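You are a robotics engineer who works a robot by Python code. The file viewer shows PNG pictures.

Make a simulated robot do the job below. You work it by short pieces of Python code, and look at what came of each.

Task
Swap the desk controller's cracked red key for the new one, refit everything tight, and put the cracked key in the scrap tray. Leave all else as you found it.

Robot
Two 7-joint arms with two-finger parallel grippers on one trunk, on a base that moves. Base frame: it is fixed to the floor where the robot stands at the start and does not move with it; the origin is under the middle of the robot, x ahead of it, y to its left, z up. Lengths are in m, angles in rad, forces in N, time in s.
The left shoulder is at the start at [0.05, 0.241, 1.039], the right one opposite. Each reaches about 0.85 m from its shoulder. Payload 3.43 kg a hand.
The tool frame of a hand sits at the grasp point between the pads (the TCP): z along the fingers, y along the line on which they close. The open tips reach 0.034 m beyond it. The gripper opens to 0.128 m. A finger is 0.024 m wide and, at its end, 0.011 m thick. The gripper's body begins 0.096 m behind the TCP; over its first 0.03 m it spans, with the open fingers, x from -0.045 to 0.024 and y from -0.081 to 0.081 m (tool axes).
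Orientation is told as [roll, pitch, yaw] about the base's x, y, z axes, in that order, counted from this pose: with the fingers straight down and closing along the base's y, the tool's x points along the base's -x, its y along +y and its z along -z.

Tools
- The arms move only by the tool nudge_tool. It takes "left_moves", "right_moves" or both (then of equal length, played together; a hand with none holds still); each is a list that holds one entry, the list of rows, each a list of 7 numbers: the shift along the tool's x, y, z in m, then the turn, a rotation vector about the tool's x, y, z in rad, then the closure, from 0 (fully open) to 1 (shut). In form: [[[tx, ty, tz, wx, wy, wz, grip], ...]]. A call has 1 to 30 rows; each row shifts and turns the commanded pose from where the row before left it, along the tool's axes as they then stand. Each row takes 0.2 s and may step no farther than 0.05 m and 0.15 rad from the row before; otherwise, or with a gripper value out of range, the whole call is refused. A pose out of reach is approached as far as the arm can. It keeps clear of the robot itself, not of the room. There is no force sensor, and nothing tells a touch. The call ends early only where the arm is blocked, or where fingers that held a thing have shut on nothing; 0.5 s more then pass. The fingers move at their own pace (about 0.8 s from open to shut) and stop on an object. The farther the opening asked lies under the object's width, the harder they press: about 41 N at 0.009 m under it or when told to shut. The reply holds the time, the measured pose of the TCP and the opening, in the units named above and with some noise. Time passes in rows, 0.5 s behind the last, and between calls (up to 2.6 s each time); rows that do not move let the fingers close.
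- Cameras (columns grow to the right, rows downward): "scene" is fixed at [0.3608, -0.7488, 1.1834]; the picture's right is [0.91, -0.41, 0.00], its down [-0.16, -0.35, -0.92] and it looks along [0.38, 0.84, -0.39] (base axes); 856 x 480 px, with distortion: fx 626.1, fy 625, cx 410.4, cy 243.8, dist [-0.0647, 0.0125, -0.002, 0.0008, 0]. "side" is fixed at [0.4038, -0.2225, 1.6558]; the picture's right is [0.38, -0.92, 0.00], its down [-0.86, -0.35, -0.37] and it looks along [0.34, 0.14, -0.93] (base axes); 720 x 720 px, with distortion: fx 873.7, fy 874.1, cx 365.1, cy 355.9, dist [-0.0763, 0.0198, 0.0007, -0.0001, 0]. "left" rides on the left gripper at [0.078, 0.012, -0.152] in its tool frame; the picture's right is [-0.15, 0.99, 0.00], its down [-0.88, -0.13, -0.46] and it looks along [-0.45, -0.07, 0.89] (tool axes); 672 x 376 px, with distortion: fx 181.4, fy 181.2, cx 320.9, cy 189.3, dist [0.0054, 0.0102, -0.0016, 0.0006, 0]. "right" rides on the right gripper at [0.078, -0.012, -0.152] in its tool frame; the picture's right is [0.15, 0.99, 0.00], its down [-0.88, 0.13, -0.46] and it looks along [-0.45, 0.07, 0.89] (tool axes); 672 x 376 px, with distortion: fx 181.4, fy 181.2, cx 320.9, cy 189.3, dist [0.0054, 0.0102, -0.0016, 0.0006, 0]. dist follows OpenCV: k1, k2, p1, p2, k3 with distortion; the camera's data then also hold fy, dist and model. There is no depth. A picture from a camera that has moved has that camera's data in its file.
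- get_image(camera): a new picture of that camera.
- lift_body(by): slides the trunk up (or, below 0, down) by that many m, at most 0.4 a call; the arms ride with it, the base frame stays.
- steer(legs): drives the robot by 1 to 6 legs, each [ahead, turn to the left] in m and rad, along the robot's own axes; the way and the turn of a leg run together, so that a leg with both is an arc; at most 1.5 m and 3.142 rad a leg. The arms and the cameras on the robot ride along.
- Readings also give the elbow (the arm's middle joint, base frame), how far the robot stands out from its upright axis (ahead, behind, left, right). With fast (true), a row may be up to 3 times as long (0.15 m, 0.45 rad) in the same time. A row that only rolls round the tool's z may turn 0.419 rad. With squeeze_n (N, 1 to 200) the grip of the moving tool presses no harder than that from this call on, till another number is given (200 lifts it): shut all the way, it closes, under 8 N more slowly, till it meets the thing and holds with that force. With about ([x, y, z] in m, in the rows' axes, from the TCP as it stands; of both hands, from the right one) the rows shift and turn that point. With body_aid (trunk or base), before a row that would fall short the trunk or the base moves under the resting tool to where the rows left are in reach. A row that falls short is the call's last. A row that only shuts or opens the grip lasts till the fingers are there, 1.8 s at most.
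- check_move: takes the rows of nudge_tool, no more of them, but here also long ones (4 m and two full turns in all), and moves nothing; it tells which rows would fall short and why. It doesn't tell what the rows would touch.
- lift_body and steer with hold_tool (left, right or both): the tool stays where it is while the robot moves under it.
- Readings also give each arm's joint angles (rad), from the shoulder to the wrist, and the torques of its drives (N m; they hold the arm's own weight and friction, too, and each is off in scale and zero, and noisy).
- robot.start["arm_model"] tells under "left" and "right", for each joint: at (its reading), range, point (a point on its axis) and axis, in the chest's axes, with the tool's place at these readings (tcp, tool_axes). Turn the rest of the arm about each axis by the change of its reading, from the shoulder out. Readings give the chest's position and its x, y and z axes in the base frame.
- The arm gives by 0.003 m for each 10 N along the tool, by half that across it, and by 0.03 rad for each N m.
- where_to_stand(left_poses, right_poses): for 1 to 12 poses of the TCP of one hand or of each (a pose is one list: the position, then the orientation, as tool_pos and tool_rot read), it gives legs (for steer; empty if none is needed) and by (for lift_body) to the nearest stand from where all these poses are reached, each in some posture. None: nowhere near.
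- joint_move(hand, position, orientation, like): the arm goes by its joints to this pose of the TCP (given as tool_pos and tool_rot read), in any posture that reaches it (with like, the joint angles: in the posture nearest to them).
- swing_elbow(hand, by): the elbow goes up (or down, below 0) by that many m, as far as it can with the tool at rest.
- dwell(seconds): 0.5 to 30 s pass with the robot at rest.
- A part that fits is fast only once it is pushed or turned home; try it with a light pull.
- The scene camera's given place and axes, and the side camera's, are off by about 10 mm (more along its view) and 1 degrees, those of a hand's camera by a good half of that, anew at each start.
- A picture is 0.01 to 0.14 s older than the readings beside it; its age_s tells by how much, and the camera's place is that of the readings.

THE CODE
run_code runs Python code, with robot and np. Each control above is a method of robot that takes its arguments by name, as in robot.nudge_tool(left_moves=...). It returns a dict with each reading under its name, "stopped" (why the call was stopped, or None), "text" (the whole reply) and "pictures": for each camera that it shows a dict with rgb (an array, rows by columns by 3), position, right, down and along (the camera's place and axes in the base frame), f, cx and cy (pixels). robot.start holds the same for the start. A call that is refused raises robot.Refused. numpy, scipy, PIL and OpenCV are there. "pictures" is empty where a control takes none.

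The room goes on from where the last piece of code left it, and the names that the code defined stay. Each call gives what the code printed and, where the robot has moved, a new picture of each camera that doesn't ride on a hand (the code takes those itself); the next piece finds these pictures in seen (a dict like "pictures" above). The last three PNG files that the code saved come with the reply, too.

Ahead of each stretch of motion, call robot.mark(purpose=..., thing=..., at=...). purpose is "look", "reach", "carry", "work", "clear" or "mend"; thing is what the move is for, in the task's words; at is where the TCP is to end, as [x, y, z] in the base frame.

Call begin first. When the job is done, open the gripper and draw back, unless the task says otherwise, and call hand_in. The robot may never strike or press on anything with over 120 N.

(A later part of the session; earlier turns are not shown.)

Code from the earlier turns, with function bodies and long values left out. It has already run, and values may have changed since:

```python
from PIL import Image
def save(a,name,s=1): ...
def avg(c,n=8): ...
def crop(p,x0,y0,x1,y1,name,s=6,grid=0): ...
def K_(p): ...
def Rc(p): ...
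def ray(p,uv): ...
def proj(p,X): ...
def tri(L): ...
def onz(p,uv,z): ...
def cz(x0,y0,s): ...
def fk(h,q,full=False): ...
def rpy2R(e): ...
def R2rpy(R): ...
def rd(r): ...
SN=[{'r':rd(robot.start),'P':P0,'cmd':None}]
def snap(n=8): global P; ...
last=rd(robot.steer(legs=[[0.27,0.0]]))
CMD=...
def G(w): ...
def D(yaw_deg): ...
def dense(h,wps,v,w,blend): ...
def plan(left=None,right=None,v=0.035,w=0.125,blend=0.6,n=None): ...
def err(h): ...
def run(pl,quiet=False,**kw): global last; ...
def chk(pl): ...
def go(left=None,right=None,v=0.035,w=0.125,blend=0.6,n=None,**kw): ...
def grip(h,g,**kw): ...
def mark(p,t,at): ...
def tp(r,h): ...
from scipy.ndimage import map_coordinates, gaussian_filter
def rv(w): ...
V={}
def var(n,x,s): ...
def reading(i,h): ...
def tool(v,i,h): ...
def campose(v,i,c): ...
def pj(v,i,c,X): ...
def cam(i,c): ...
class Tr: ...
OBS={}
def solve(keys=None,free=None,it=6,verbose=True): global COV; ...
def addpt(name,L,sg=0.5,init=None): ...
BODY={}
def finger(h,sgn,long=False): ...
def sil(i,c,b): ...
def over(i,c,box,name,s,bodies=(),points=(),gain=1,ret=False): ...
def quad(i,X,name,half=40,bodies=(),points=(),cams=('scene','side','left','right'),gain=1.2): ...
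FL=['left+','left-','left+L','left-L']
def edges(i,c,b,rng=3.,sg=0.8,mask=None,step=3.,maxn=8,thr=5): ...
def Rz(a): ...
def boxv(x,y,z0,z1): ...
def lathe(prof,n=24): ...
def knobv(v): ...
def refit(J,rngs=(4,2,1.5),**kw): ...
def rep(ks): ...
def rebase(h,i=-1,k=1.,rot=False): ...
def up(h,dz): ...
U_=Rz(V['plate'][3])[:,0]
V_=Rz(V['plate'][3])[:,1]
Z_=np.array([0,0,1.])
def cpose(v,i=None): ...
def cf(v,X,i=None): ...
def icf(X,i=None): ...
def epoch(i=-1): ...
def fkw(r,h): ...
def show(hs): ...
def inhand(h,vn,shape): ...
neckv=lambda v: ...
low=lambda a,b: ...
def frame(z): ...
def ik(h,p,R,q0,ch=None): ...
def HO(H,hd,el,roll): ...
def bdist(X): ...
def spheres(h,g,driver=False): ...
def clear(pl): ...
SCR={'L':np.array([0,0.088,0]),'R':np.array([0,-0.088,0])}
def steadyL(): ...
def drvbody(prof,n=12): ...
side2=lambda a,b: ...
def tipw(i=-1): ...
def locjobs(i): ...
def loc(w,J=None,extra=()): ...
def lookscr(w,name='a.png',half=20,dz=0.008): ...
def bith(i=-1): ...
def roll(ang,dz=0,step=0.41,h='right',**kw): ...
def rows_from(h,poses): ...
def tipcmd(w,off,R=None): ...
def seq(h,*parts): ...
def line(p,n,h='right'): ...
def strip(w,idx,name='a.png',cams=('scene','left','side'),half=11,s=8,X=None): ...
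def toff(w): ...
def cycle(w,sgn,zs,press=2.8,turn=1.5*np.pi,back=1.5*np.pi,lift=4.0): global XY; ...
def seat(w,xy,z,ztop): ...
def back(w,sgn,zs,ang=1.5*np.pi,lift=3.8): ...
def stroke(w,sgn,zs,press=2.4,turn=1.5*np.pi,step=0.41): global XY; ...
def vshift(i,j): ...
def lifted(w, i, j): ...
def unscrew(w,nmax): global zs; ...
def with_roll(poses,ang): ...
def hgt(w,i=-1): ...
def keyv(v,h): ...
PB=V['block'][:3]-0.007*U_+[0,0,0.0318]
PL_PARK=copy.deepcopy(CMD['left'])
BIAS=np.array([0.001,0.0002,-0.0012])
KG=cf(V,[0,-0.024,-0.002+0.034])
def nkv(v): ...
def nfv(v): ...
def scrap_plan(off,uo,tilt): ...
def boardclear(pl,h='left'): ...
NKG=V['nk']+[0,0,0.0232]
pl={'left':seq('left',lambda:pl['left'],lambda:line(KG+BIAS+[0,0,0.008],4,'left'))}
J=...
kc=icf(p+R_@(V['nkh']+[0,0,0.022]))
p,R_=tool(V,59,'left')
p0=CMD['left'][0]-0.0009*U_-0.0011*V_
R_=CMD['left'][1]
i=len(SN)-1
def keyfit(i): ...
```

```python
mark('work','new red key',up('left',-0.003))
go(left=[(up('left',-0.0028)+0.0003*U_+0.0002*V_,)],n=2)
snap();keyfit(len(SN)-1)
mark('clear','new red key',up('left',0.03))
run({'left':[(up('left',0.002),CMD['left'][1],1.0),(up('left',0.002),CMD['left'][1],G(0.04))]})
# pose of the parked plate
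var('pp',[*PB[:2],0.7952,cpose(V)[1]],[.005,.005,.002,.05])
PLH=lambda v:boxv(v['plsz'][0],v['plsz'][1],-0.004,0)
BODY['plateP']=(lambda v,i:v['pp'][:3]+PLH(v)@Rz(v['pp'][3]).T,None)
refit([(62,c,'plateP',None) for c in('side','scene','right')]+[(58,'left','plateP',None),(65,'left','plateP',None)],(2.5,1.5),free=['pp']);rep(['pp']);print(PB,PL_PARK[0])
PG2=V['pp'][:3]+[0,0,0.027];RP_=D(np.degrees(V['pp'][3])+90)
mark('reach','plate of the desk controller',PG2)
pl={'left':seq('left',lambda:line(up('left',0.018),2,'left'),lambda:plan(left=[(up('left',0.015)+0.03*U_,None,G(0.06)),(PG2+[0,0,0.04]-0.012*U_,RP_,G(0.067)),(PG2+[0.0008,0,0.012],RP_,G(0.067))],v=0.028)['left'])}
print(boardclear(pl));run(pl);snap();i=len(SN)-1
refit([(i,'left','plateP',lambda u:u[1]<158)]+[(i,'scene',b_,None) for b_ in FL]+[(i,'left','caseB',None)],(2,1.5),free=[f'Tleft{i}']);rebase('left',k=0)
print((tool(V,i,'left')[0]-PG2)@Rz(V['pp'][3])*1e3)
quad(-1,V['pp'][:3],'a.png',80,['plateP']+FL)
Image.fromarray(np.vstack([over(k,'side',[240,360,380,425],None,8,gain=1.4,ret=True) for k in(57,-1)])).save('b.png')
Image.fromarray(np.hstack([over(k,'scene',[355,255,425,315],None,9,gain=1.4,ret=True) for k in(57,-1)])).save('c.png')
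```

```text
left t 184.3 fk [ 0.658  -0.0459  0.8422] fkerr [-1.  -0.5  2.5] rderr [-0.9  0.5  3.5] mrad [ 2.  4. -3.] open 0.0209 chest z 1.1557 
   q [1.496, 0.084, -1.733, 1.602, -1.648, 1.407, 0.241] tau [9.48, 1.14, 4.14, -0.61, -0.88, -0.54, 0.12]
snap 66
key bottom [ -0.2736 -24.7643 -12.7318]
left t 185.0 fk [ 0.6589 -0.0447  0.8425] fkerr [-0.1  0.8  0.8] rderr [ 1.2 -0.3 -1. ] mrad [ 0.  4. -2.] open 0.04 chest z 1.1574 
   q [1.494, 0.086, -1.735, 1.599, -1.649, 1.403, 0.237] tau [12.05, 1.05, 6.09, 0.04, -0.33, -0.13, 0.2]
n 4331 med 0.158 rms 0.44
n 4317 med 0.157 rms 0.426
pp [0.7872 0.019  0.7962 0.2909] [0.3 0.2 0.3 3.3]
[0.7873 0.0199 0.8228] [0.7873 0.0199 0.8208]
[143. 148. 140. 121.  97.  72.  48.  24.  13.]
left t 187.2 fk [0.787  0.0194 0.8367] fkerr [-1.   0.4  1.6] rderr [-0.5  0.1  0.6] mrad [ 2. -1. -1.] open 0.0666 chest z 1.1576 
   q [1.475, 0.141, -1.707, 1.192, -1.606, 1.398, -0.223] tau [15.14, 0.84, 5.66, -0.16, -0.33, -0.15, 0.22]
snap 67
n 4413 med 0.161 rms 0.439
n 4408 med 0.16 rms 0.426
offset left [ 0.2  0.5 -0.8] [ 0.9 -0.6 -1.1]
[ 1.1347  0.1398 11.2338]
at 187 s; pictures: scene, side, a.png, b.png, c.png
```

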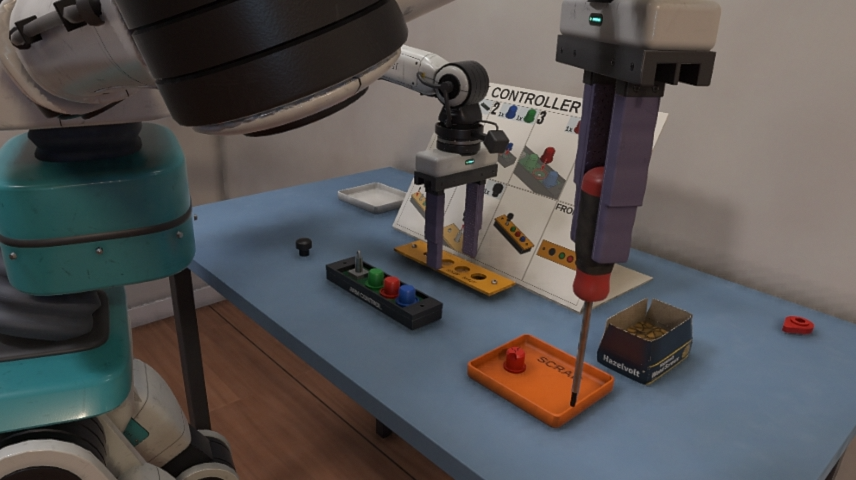

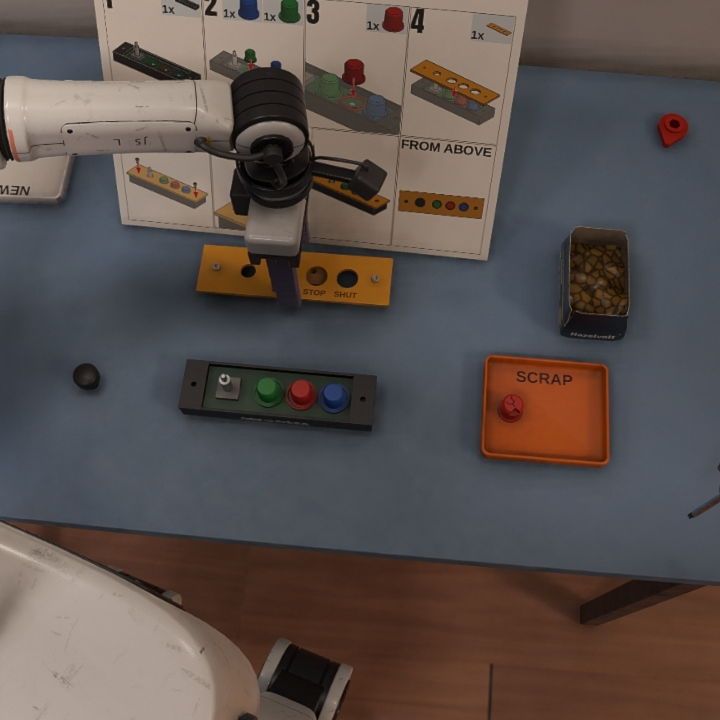

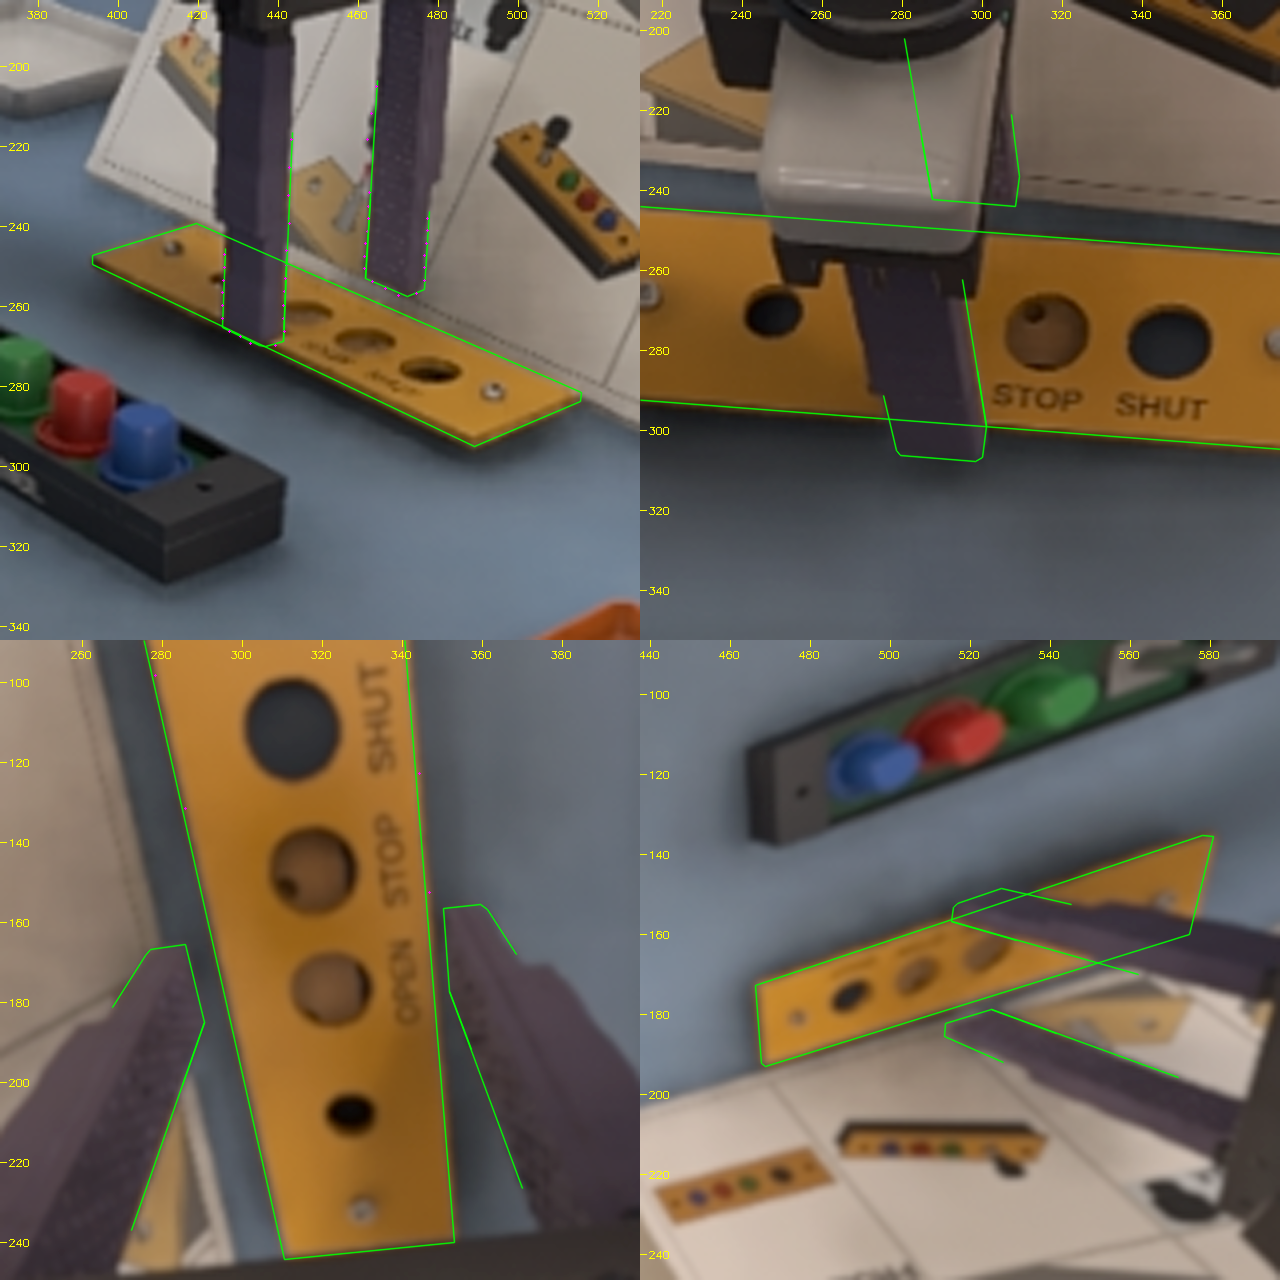

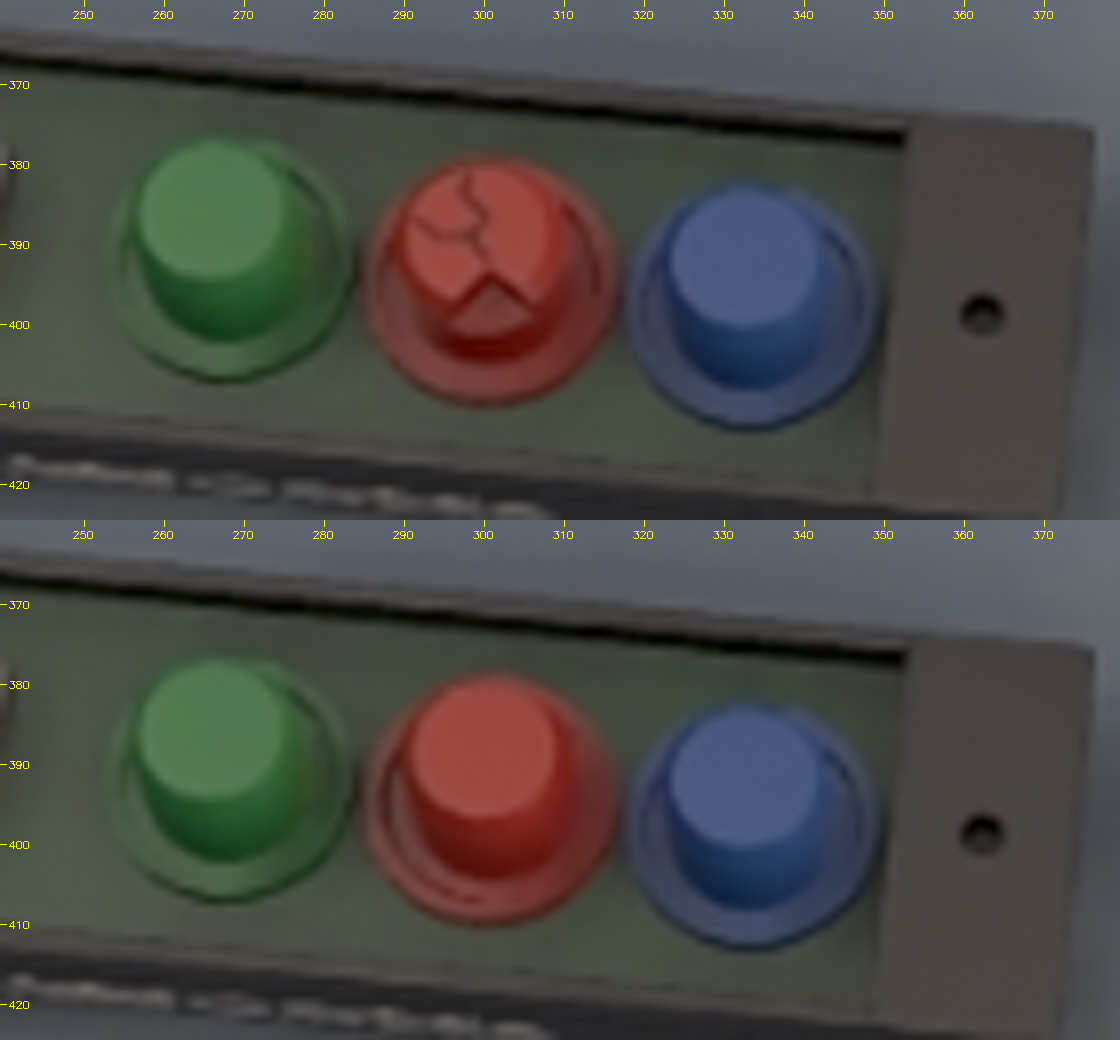

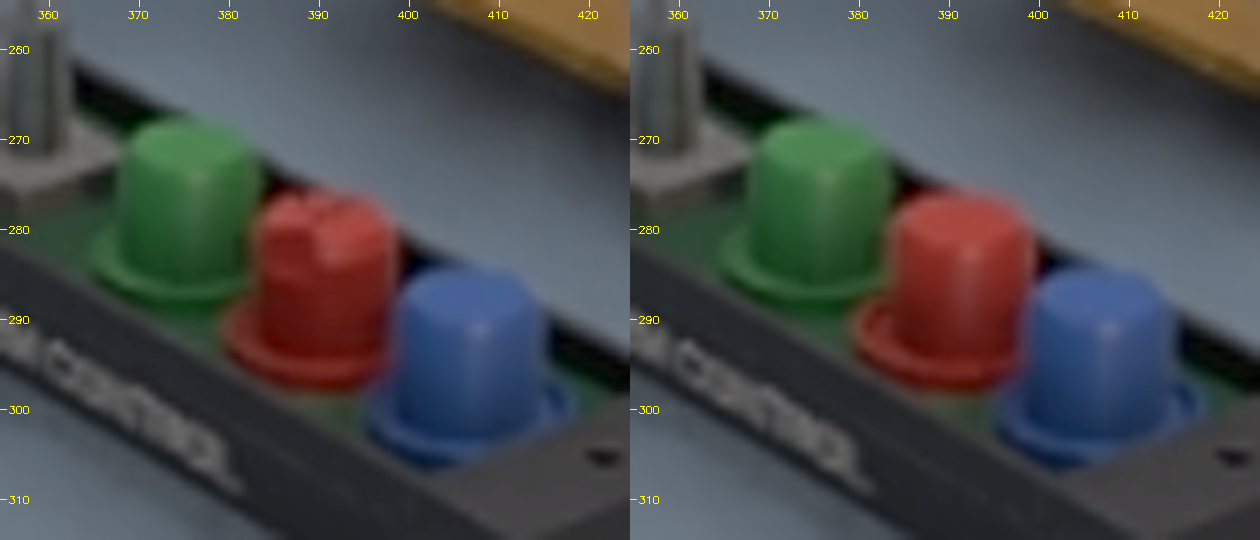

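```python
go(left=[(PG2+[0,0,-0.0003],None,G(0.0665))],n=3)
grip('left',1.0,squeeze_n=200)
snap()
def blob(i,c,uv,r=5,kind='dark'):
    im=SN[i]['P'][c]['rgb'].astype(float);uv=np.array(uv,float)
    ch=-im.mean(2) if kind=='dark' else -(im[...,0]-im[...,2])
    for _ in range(6):
        g=np.arange(-r-2,r+2.01,.25);X,Y=np.meshgrid(g,g);v=map_coordinates(ch,[Y+uv[1],X+uv[0]],order=1);d=np.hypot(X,Y)
        bg=np.median(v[(d>r)&(d<r+2)]);w=np.clip((v-bg)/(np.percentile(v[d<r],92)-bg),0.2,0.8)-0.2;w*=d<r+1
        uv=uv+[(w*X).sum()/w.sum(),(w*Y).sum()/w.sum()]
    return uv
HOLE={}
for w in'LR':
    X=cf(V,SCR[w]+[0,0,-0.004]);us={c:blob(67,c,pj(V,67,c,X)[0],4 if c=='side' else 3) for c in('side','scene')}
    HOLE[w]=onz(cam(67,'side'),us['side'],X[2]);print(w,icf(HOLE[w])*1e3,icf(tri([(cam(67,c),u) for c,u in us.items()])[0])*1e3)
for w in'LR':
    X=cf(V,SCR[w]+[0,0,.002],9);print('when screwed',w,icf(onz(cam(9,'side'),blob(9,'side',pj(V,9,'side',X)[0],6,'grey'),X[2]),9)*1e3)
YA=np.degrees(cpose(V)[1])+90;PG=cf(V,[0,0,0.027])
mark('carry','plate of the desk controller',PG)
pl=plan(left=[(PG2+[0,0,0.05]-0.008*U_,),(PG+[0,0,0.046]+0.035*U_,D(YA)),(PG+[0.0008,0,0.037],)],v=0.025)
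print([(icf(p-[0,0,.027])*1e3).round(0).tolist() for p,R,g in pl['left']])
run(pl);snap(12);i=len(SN)-1
var('plh',[0,0,0.027,0,0,0],[.002,.0005,.001,.01,.01,.005])
BODY['plateH']=(inhand('left','plh',lambda v:PLH(v)@Rz(-np.pi/2).T),None)
def platefit(i,free=()):
    J=[(i,c,'plateH',None) for c in('scene','right')]+[(i,'side','plateH',lambda u:u[0]<200 or u[0]>295),(i,'left','plateH',lambda u:u[1]<156 or 190<u[1]<232)]+[(i,'scene',b_,None) for b_ in FL]+[(i,'left','table',lambda u:u[0]>420 and u[1]<200),(i,'left','block',None)]
    for rng in(2.5,1.3):
        for _,c,b_,m in J: edges(i,c,b_,rng,mask=m,maxn=16 if c=='side' else 8,sg=0.4 if c=='side' else 0.8)
        solve(keys=[k for k in OBS if k[1]==i or (free and k[0]=='plateH')],free=[f'Tleft{i}',*free],verbose=False)
    X=icf(BODY['plateH'][0](V,i)[:4]);c=X.mean(0);d=X[0]-X[1];d*=np.sign(d[1]);e=X[0]-X[2];e*=np.sign(e[0])
    print('plate centre',(c*1e3).round(2),'yaw mrad',round(-d[0]/d[1]*1e3,1),'left end higher by',round(d[2]*1e3,1),'back higher by',round(e[2]*1e3,1))
    o={}
    for w in'LR':
        X=cf(V,SCR[w]+c+[0,0,.002+d[2]*SCR[w][1]/.212]);o[w]=(onz(cam(i,'side'),blob(i,'side',pj(V,i,'side',X)[0],6,'grey'),X[2])-HOLE[w])@Rz(cpose(V)[1])*1e3;print('  screw',w,'- hole',o[w].round(2))
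    return c,o
c_,o_=platefit(i,['plh']);rep(['plh']);rebase('left',k=0)
quad(-1,cf(V,[0,0,0.02]),'a.png',106,['plateH'])
```

```text
left t 188.2 fk [0.785  0.0194 0.8254] fkerr [-2.2  0.4  2.6] rderr [-0.6  0.2  1.1] mrad [ 1. -2.  0.] open 0.0666 chest z 1.1576 
   q [1.457, 0.141, -1.717, 1.194, -1.62, 1.379, -0.216] tau [14.52, 0.74, 5.69, 0.12, -0.28, -0.1, 0.19]
left t 189.4 fk [0.7843 0.019  0.8255] fkerr [-2.9  0.   2.6] rderr [-0.6  0.3  1.1] mrad [ 1. -2. -2.] open 0.0573 chest z 1.1576 
   q [1.457, 0.141, -1.717, 1.196, -1.62, 1.379, -0.216] tau [14.78, 0.45, 5.79, -0.35, -0.24, -0.08, 0.17]
snap 68
L [-0.3545 87.6708 -4.    ] [  4.6277  90.806  -17.3094]
R [ -0.584  -87.8603  -4.    ] [ -0.1453 -87.7684  -5.42  ]
when screwed L [ 0.0172 88.2374  2.    ]
when screwed R [ -0.2521 -87.4913   2.    ]
[[140.0, 1.0, -4.0], [135.0, 1.0, 18.0], [124.0, 1.0, 33.0], [103.0, 0.0, 38.0], [81.0, 0.0, 41.0], [57.0, 0.0, 43.0], [35.0, 0.0, 44.0], [12.0, -0.0, 40.0], [1.0, -0.0, 37.0]]
left t 191.6 fk [ 0.6488 -0.0203  0.8774] fkerr [-3.6  1.3  2.1] rderr [-3.6  0.  -0. ] mrad [ 2. -3.  4.] open 0.0573 chest z 1.1576 
   q [1.548, 0.175, -1.686, 1.735, -1.616, 1.459, 0.281] tau [11.96, 1.15, 6.92, -0.31, -0.12, -0.1, 0.13]
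snap 69
plate centre [-1.2   0.34 36.9 ] yaw mrad 5.0 left end higher by 0.8 back higher by 0.1
  screw L - hole [-0.74 -0.09 43.22]
  screw R - hole [ 0.78 -0.38 42.58]
plh [ 0.0005  0.0002  0.0283 -0.0019 -0.0027 -0.0013] [0.2 0.2 0.4 6.3 2.4 1.6]
offset left [-2.1  0.4  1.2] [ 2.1 -3.8  3.7]
at 192 s; pictures: scene, side, a.png
```

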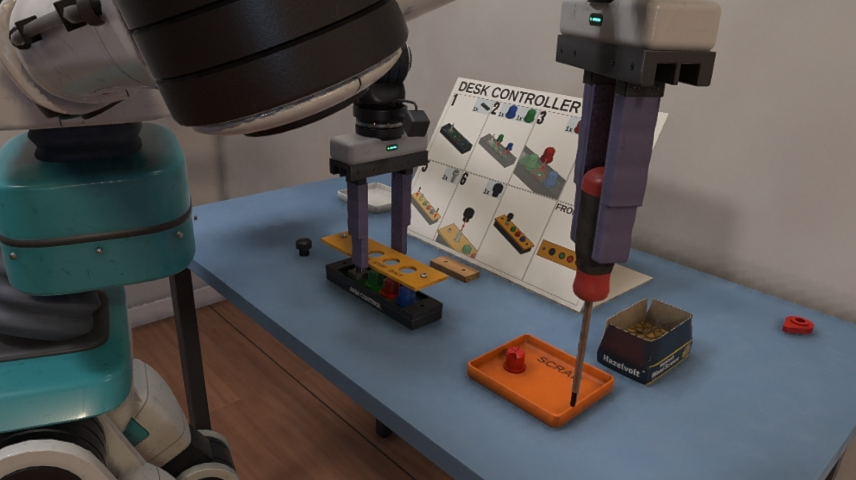

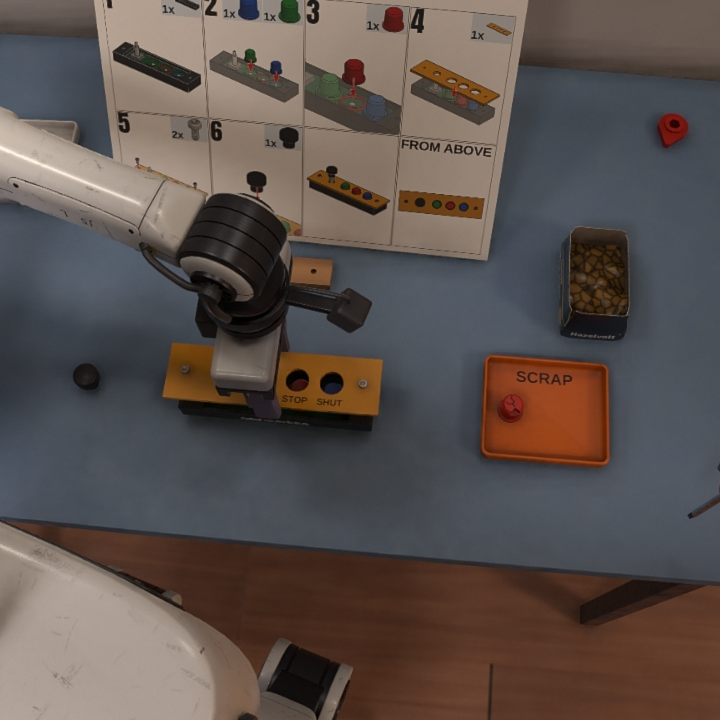

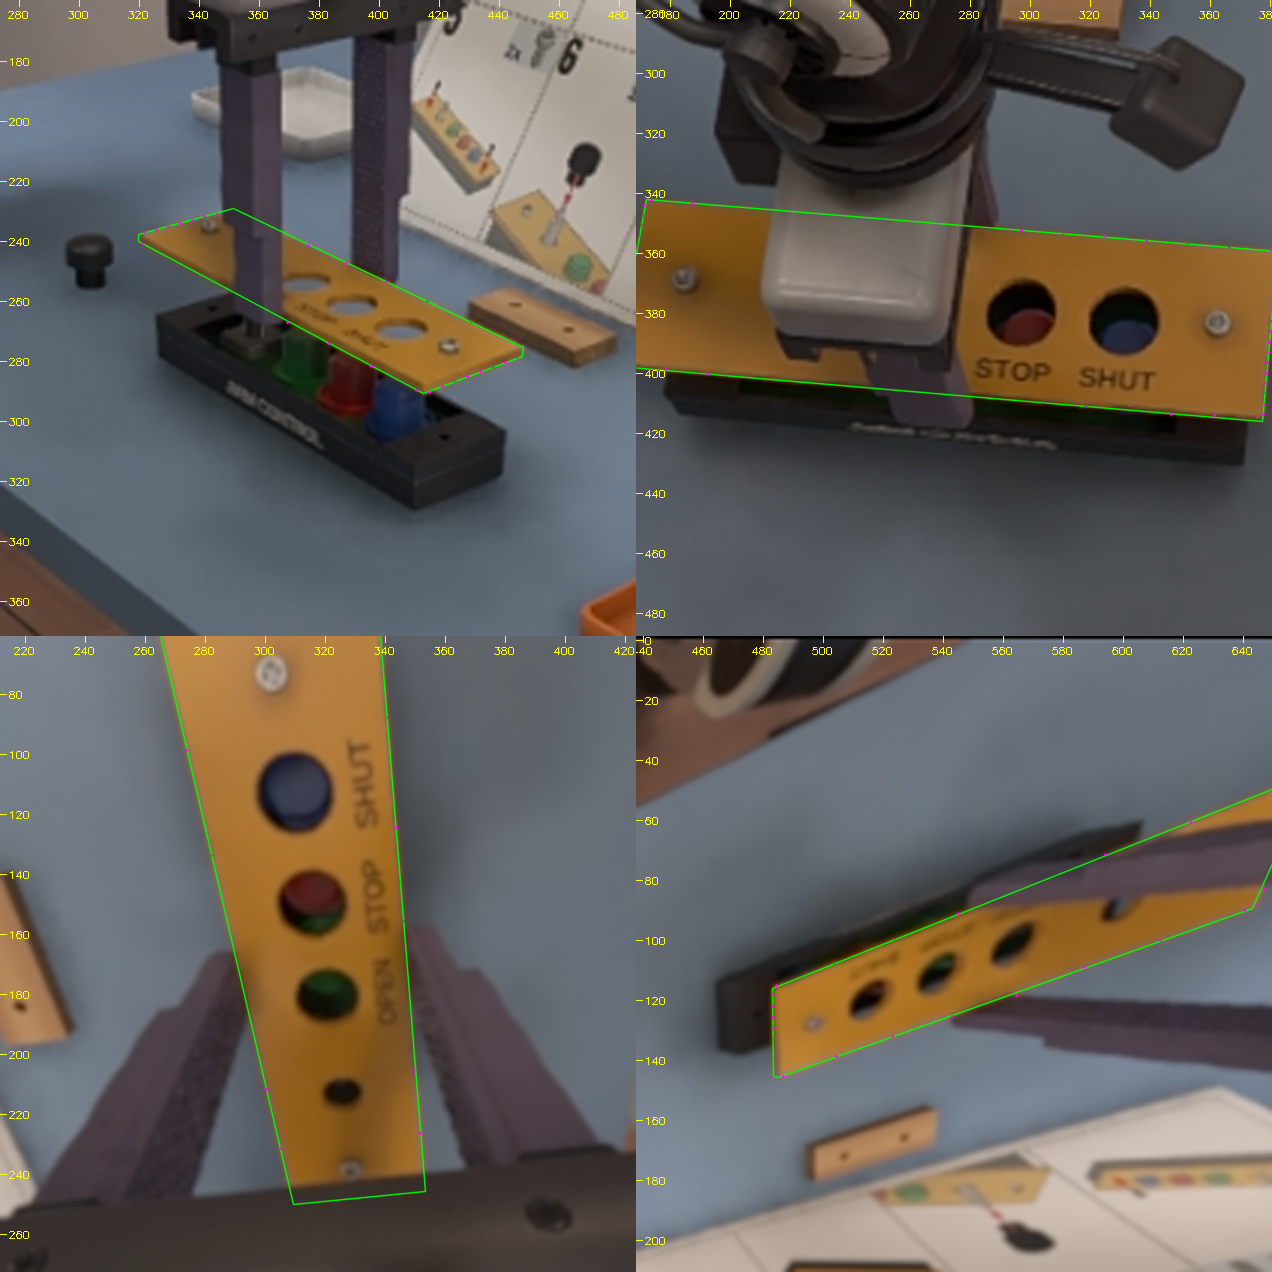

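```python
R_=rv(-0.006*Z_-0.003*U_)@CMD['left'][1]
go(left=[(up('left',-0.021)+0.0006*U_-0.0002*V_,R_)],n=4)
snap(12);i=len(SN)-1;c_,o_=platefit(i,['plh'])
quad(-1,cf(V,[0,-0.04,0.01]),'a.png',53,['kB2'],gain=1.4)
```

```text
left t 192.8 fk [ 0.6509 -0.02    0.8559] fkerr [-2.1  1.6  1.7] rderr [-0.9  0.4  1.3] mrad [1. 2. 4.] open 0.0573 chest z 1.1576 
   q [1.511, 0.173, -1.714, 1.714, -1.651, 1.426, 0.262] tau [11.9, 0.59, 6.5, -0.23, -0.23, -0.1, 0.13]
snap 70
plate centre [ 0.67 -0.08 16.05] yaw mrad -0.6 left end higher by 0.1 back higher by -0.1
  screw L - hole [ 1.87 -0.38 22.08]
  screw R - hole [ 2.21 -0.61 22.02]
at 193 s; pictures: scene, side, a.png
```

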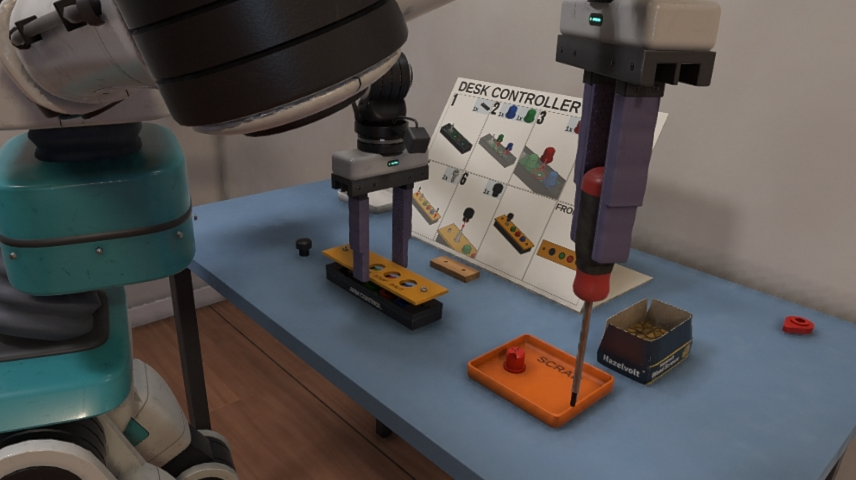

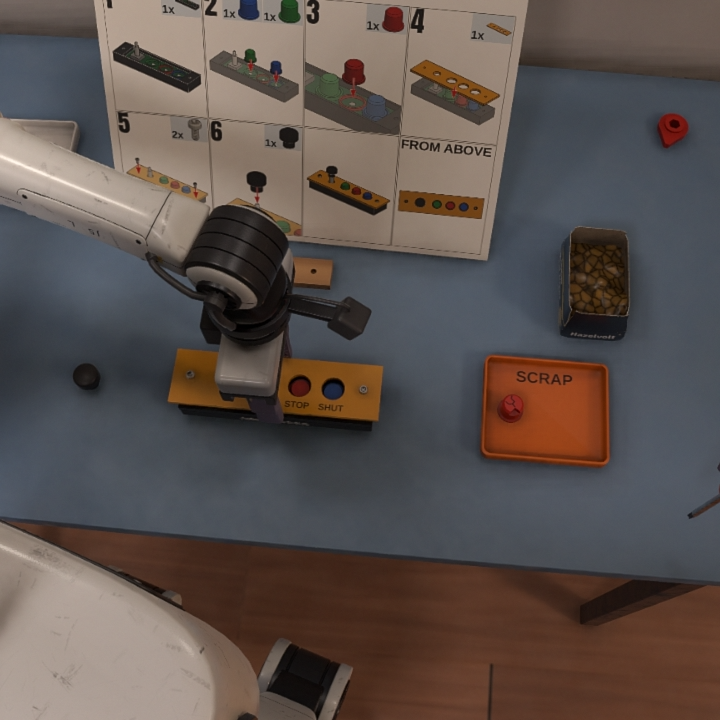

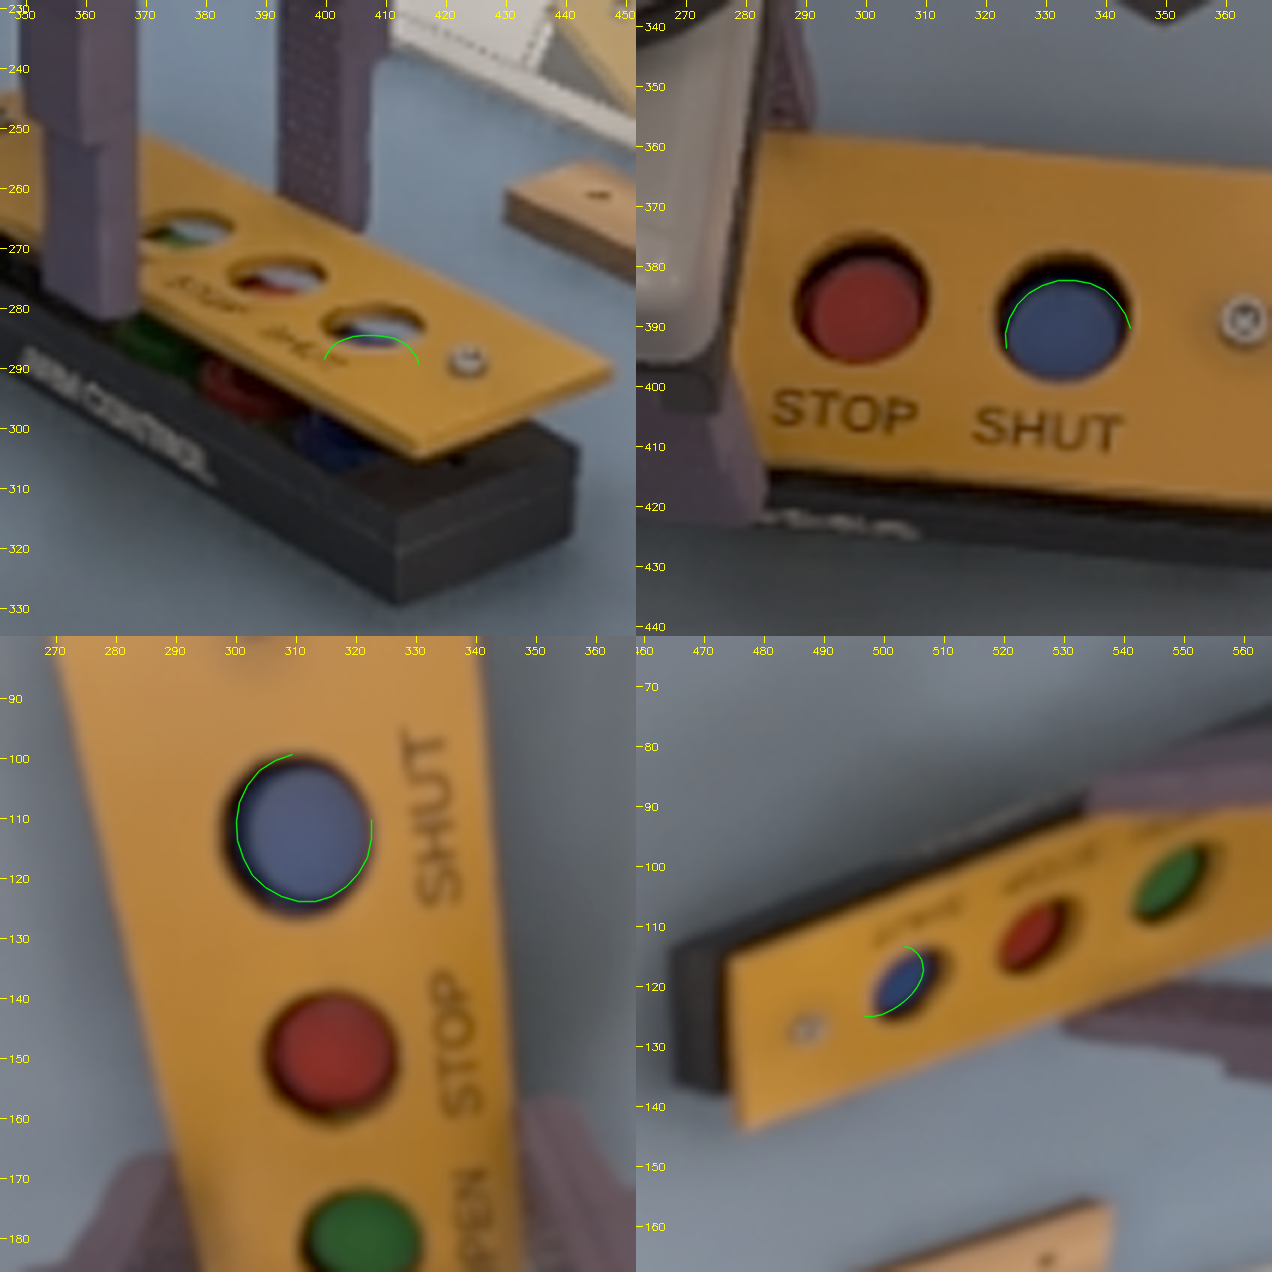

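```python
p0=CMD['left'][0]-0.0012*U_+0.0002*V_;R_=CMD['left'][1]
run({'left':[(p0-[0,0,z],R_,1.0) for z in(0.0007,0.003,0.006,0.0085)]})
snap(12);i=len(SN)-1;c_,o_=platefit(i,['plh'])
quad(-1,cf(V,[0,-0.04,0.01]),'a.png',53,['kB2'],gain=1.4)
```

```text
left t 193.9 fk [ 0.6491 -0.0217  0.8481] fkerr [-2.7  0.1  2.4] rderr [-2.5 -0.7  1.8] mrad [-1.  1.  5.] open 0.0573 chest z 1.1576 
   q [1.497, 0.168, -1.724, 1.712, -1.667, 1.414, 0.269] tau [12.02, 0.35, 6.52, 0.04, -0.28, -0.14, 0.13]
snap 71
plate centre [-1.63 -1.04  7.58] yaw mrad 0.0 left end higher by 0.1 back higher by -0.3
  screw L - hole [-0.88 -1.33 13.62]
  screw R - hole [-0.19 -1.59 13.54]
at 194 s; pictures: scene, side, a.png
```

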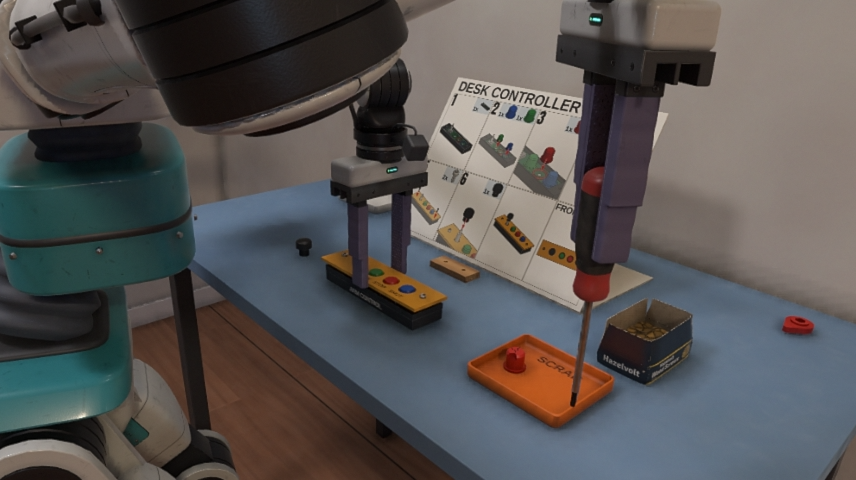

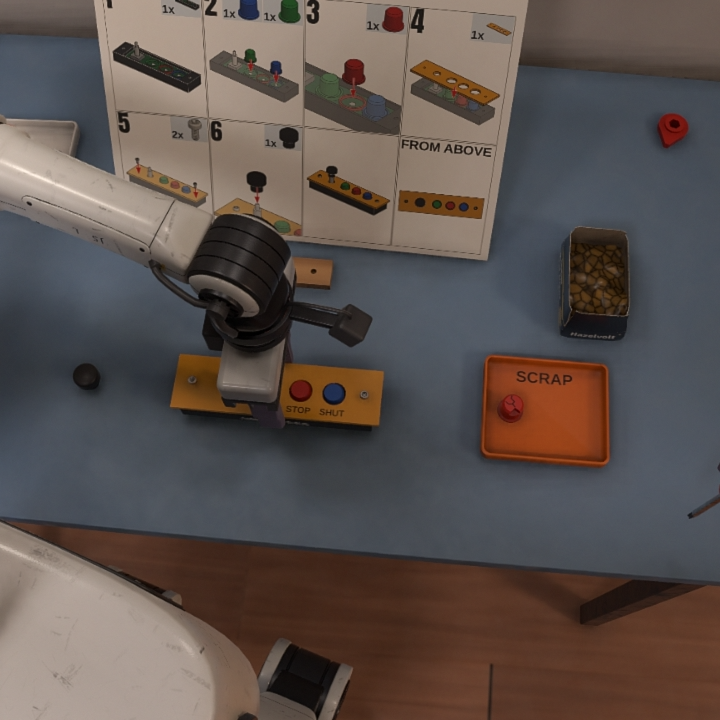

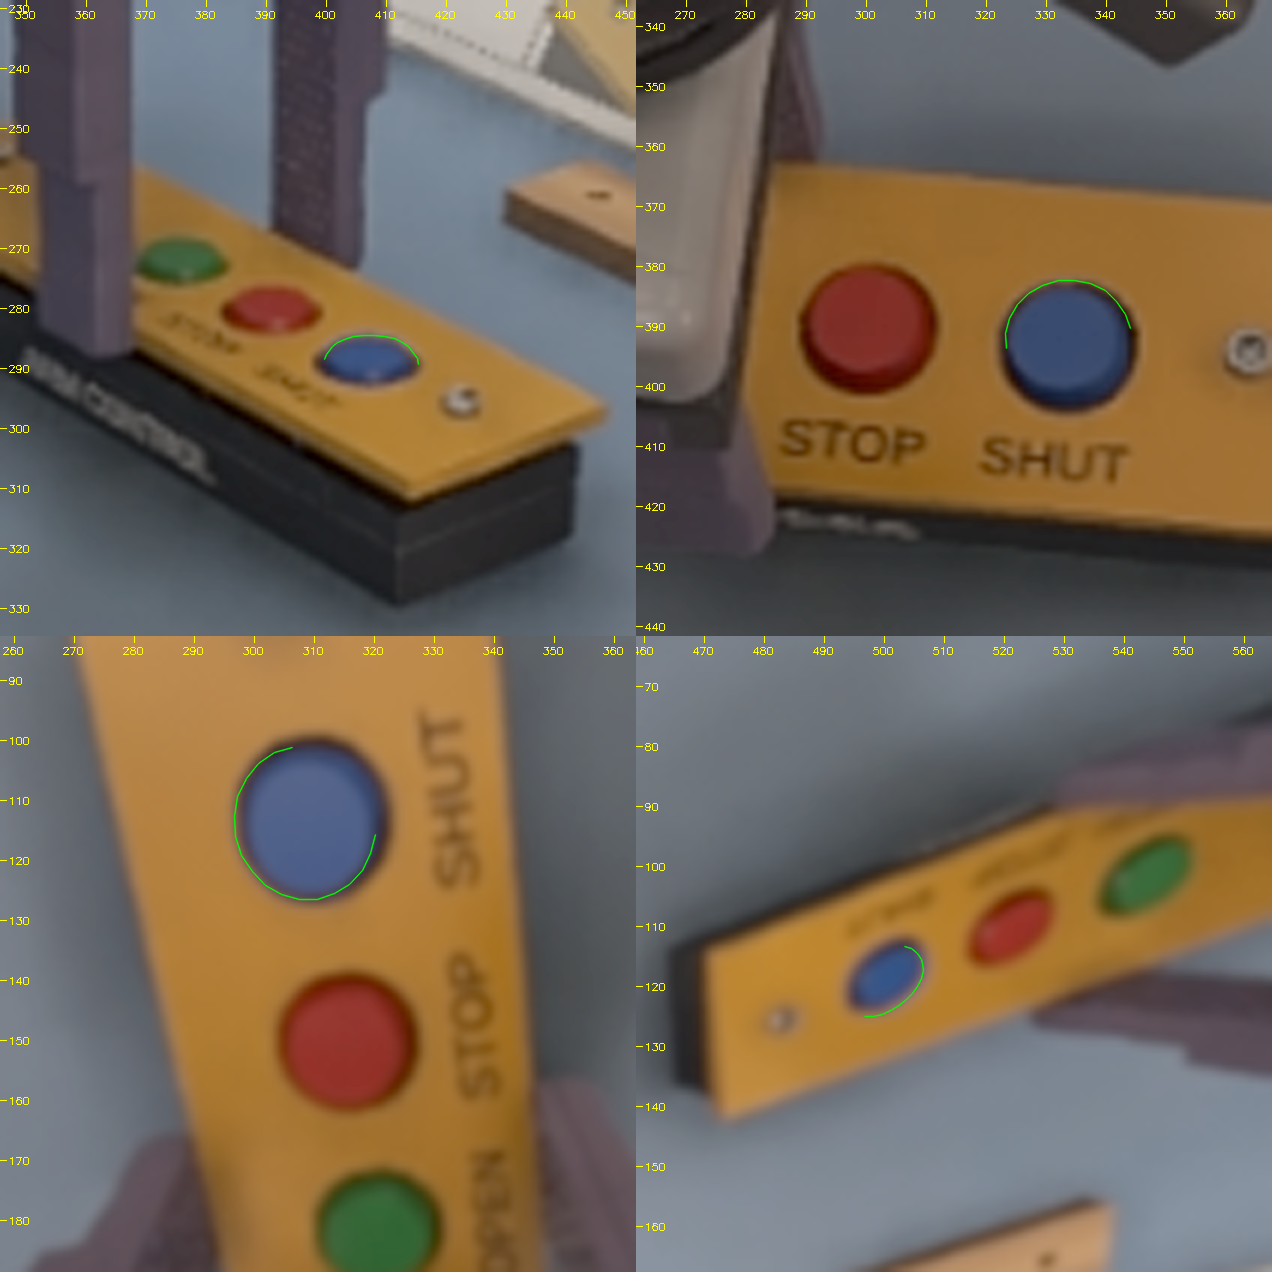

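```python
p0=CMD['left'][0]+0.0006*U_+0.0009*V_;R_=rv(-0.0015*Z_)@CMD['left'][1]
run({'left':[(p0-[0,0,z],R_,1.0) for z in(0.0008,0.0025)]})
snap(12);i=len(SN)-1;c_,o_=platefit(i)
Image.fromarray(np.vstack([np.hstack([over(k,'scene',bx,None,8,gain=1.3,ret=True) for k in(70,71,-1)]) for bx in([320,240,360,270],[402,280,442,310])])).save('a.png')
```

```text
left t 194.7 fk [ 0.6487 -0.0213  0.8459] fkerr [-3.4 -0.5  2.7] rderr [-1.6  0.   1.5] mrad [-1. -0.  4.] open 0.0573 chest z 1.1576 
   q [1.494, 0.169, -1.728, 1.714, -1.672, 1.41, 0.269] tau [12.64, 0.11, 6.85, -0.09, -0.15, -0.01, 0.12]
snap 72
plate centre [-1.55  0.13  4.94] yaw mrad -0.8 left end higher by 0.0 back higher by -0.2
  screw L - hole [-0.81 -0.19 10.96]
  screw R - hole [-0.31 -0.3  10.92]
at 195 s; pictures: scene, side, a.png
```

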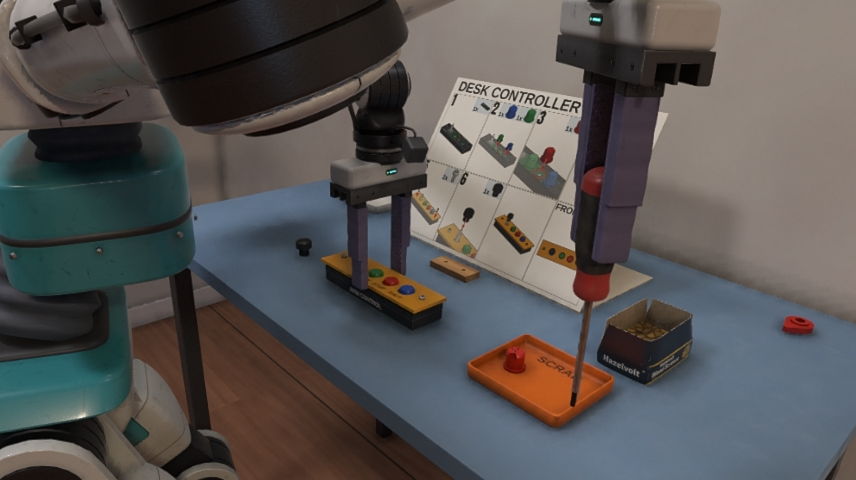

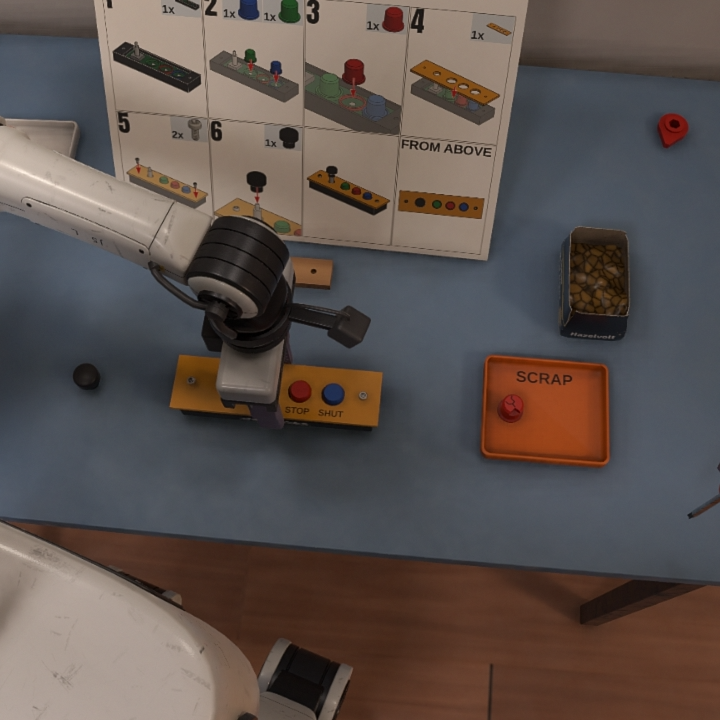

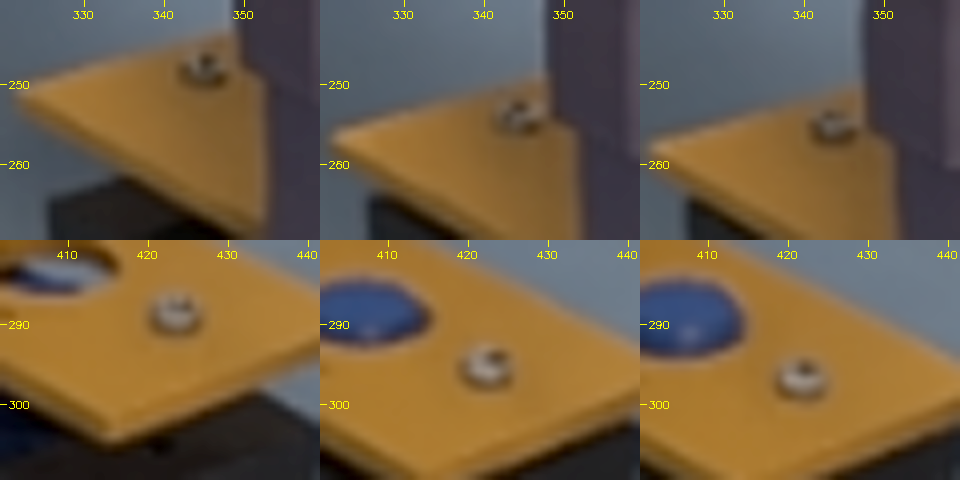

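```python
p0=CMD['left'][0]+0.0006*U_;R_=CMD['left'][1]
run({'left':[(p0-[0,0,z],R_,1.0) for z in(0.0007,0.0025)]})
snap(12);i=len(SN)-1;c_,o_=platefit(i)
def heads(L,name='a.png'): Image.fromarray(np.vstack([np.hstack([over(k,'scene',bx,None,8,gain=1.3,ret=True) for k in L]) for bx in([320,240,360,270],[402,285,442,320])])).save(name)
heads([72,-1,53])
```

```text
left t 195.6 fk [ 0.6501 -0.0207  0.8431] fkerr [-2.6 -0.1  2.4] rderr [-1.6 -0.6  1.3] mrad [-0.  0.  5.] open 0.0573 chest z 1.1576 
   q [1.489, 0.169, -1.731, 1.707, -1.676, 1.407, 0.264] tau [12.16, 0.39, 6.54, 0.13, -0.29, -0.09, 0.18]
snap 73
plate centre [ 0.24 -0.12  2.42] yaw mrad -0.2 left end higher by 0.2 back higher by -0.3
  screw L - hole [ 0.13 -0.05  8.49]
  screw R - hole [1.11 0.06 8.36]
at 196 s; pictures: scene, side, a.png
```

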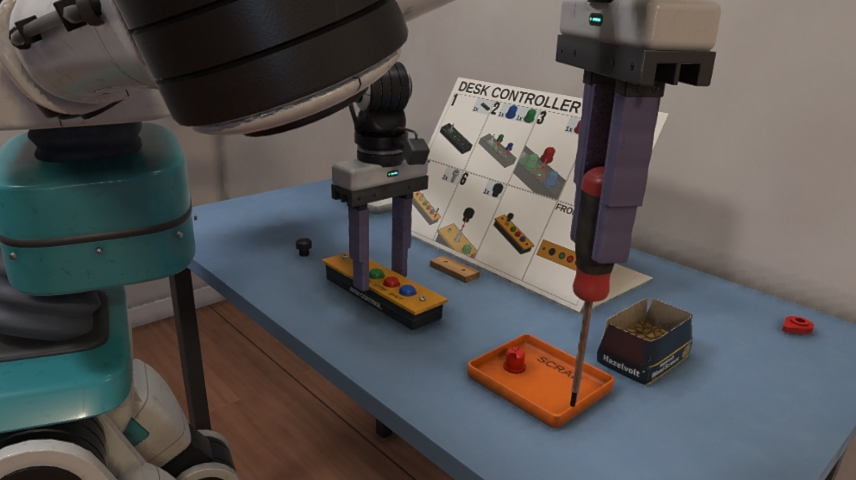

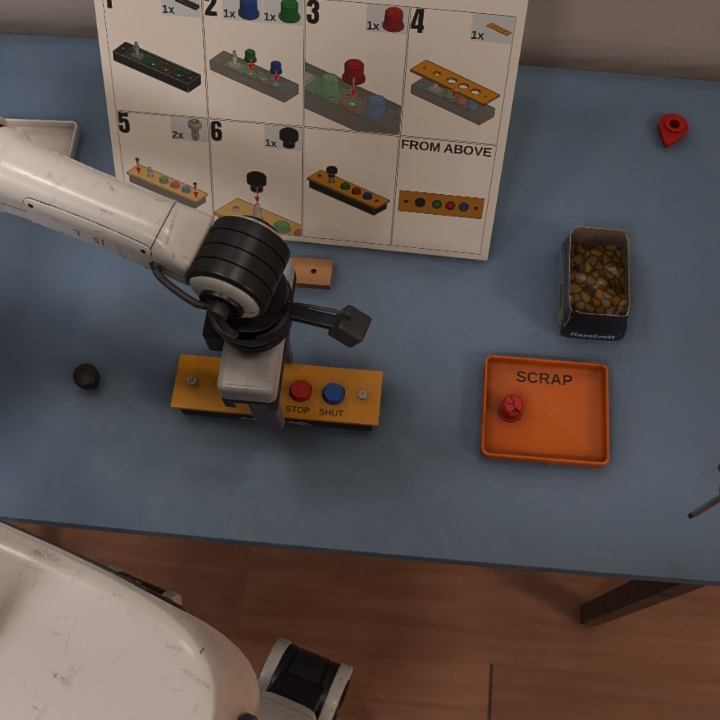

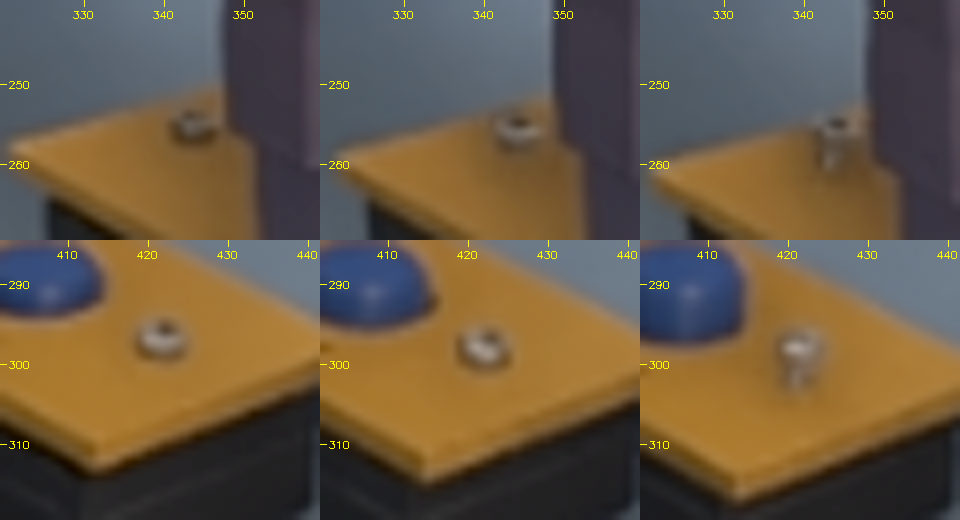

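```python
p0=CMD['left'][0]-0.0002*U_;R_=CMD['left'][1]
run({'left':[(p0-[0,0,z],R_,1.0) for z in(0.0018,0.0036)]})
snap(16);i=len(SN)-1;c_,o_=platefit(i)
heads([73,-1,53])
Image.fromarray(np.vstack([np.hstack([over(k,'side',bx,None,8,gain=1.3,ret=True) for k in(9,52,53,-1)]) for bx in([166,365,206,420],[345,380,385,435])])).save('b.png')
```

```text
left t 196.1 fk [ 0.6501 -0.0208  0.8405] fkerr [-2.4 -0.2  3.3] rderr [-1.6 -0.6  3.5] mrad [2. 1. 5.] open 0.0573 chest z 1.1576 
   q [1.485, 0.166, -1.735, 1.702, -1.679, 1.405, 0.262] tau [12.19, 0.85, 6.11, 0.47, -0.31, -0.2, 0.2]
snap 74
plate centre [ 0.25 -0.14  0.14] yaw mrad -0.1 left end higher by 0.7 back higher by -0.2
  screw L - hole [0.83 0.62 6.42]
  screw R - hole [1.83 0.29 5.86]
at 196 s; pictures: scene, side, a.png, b.png
```

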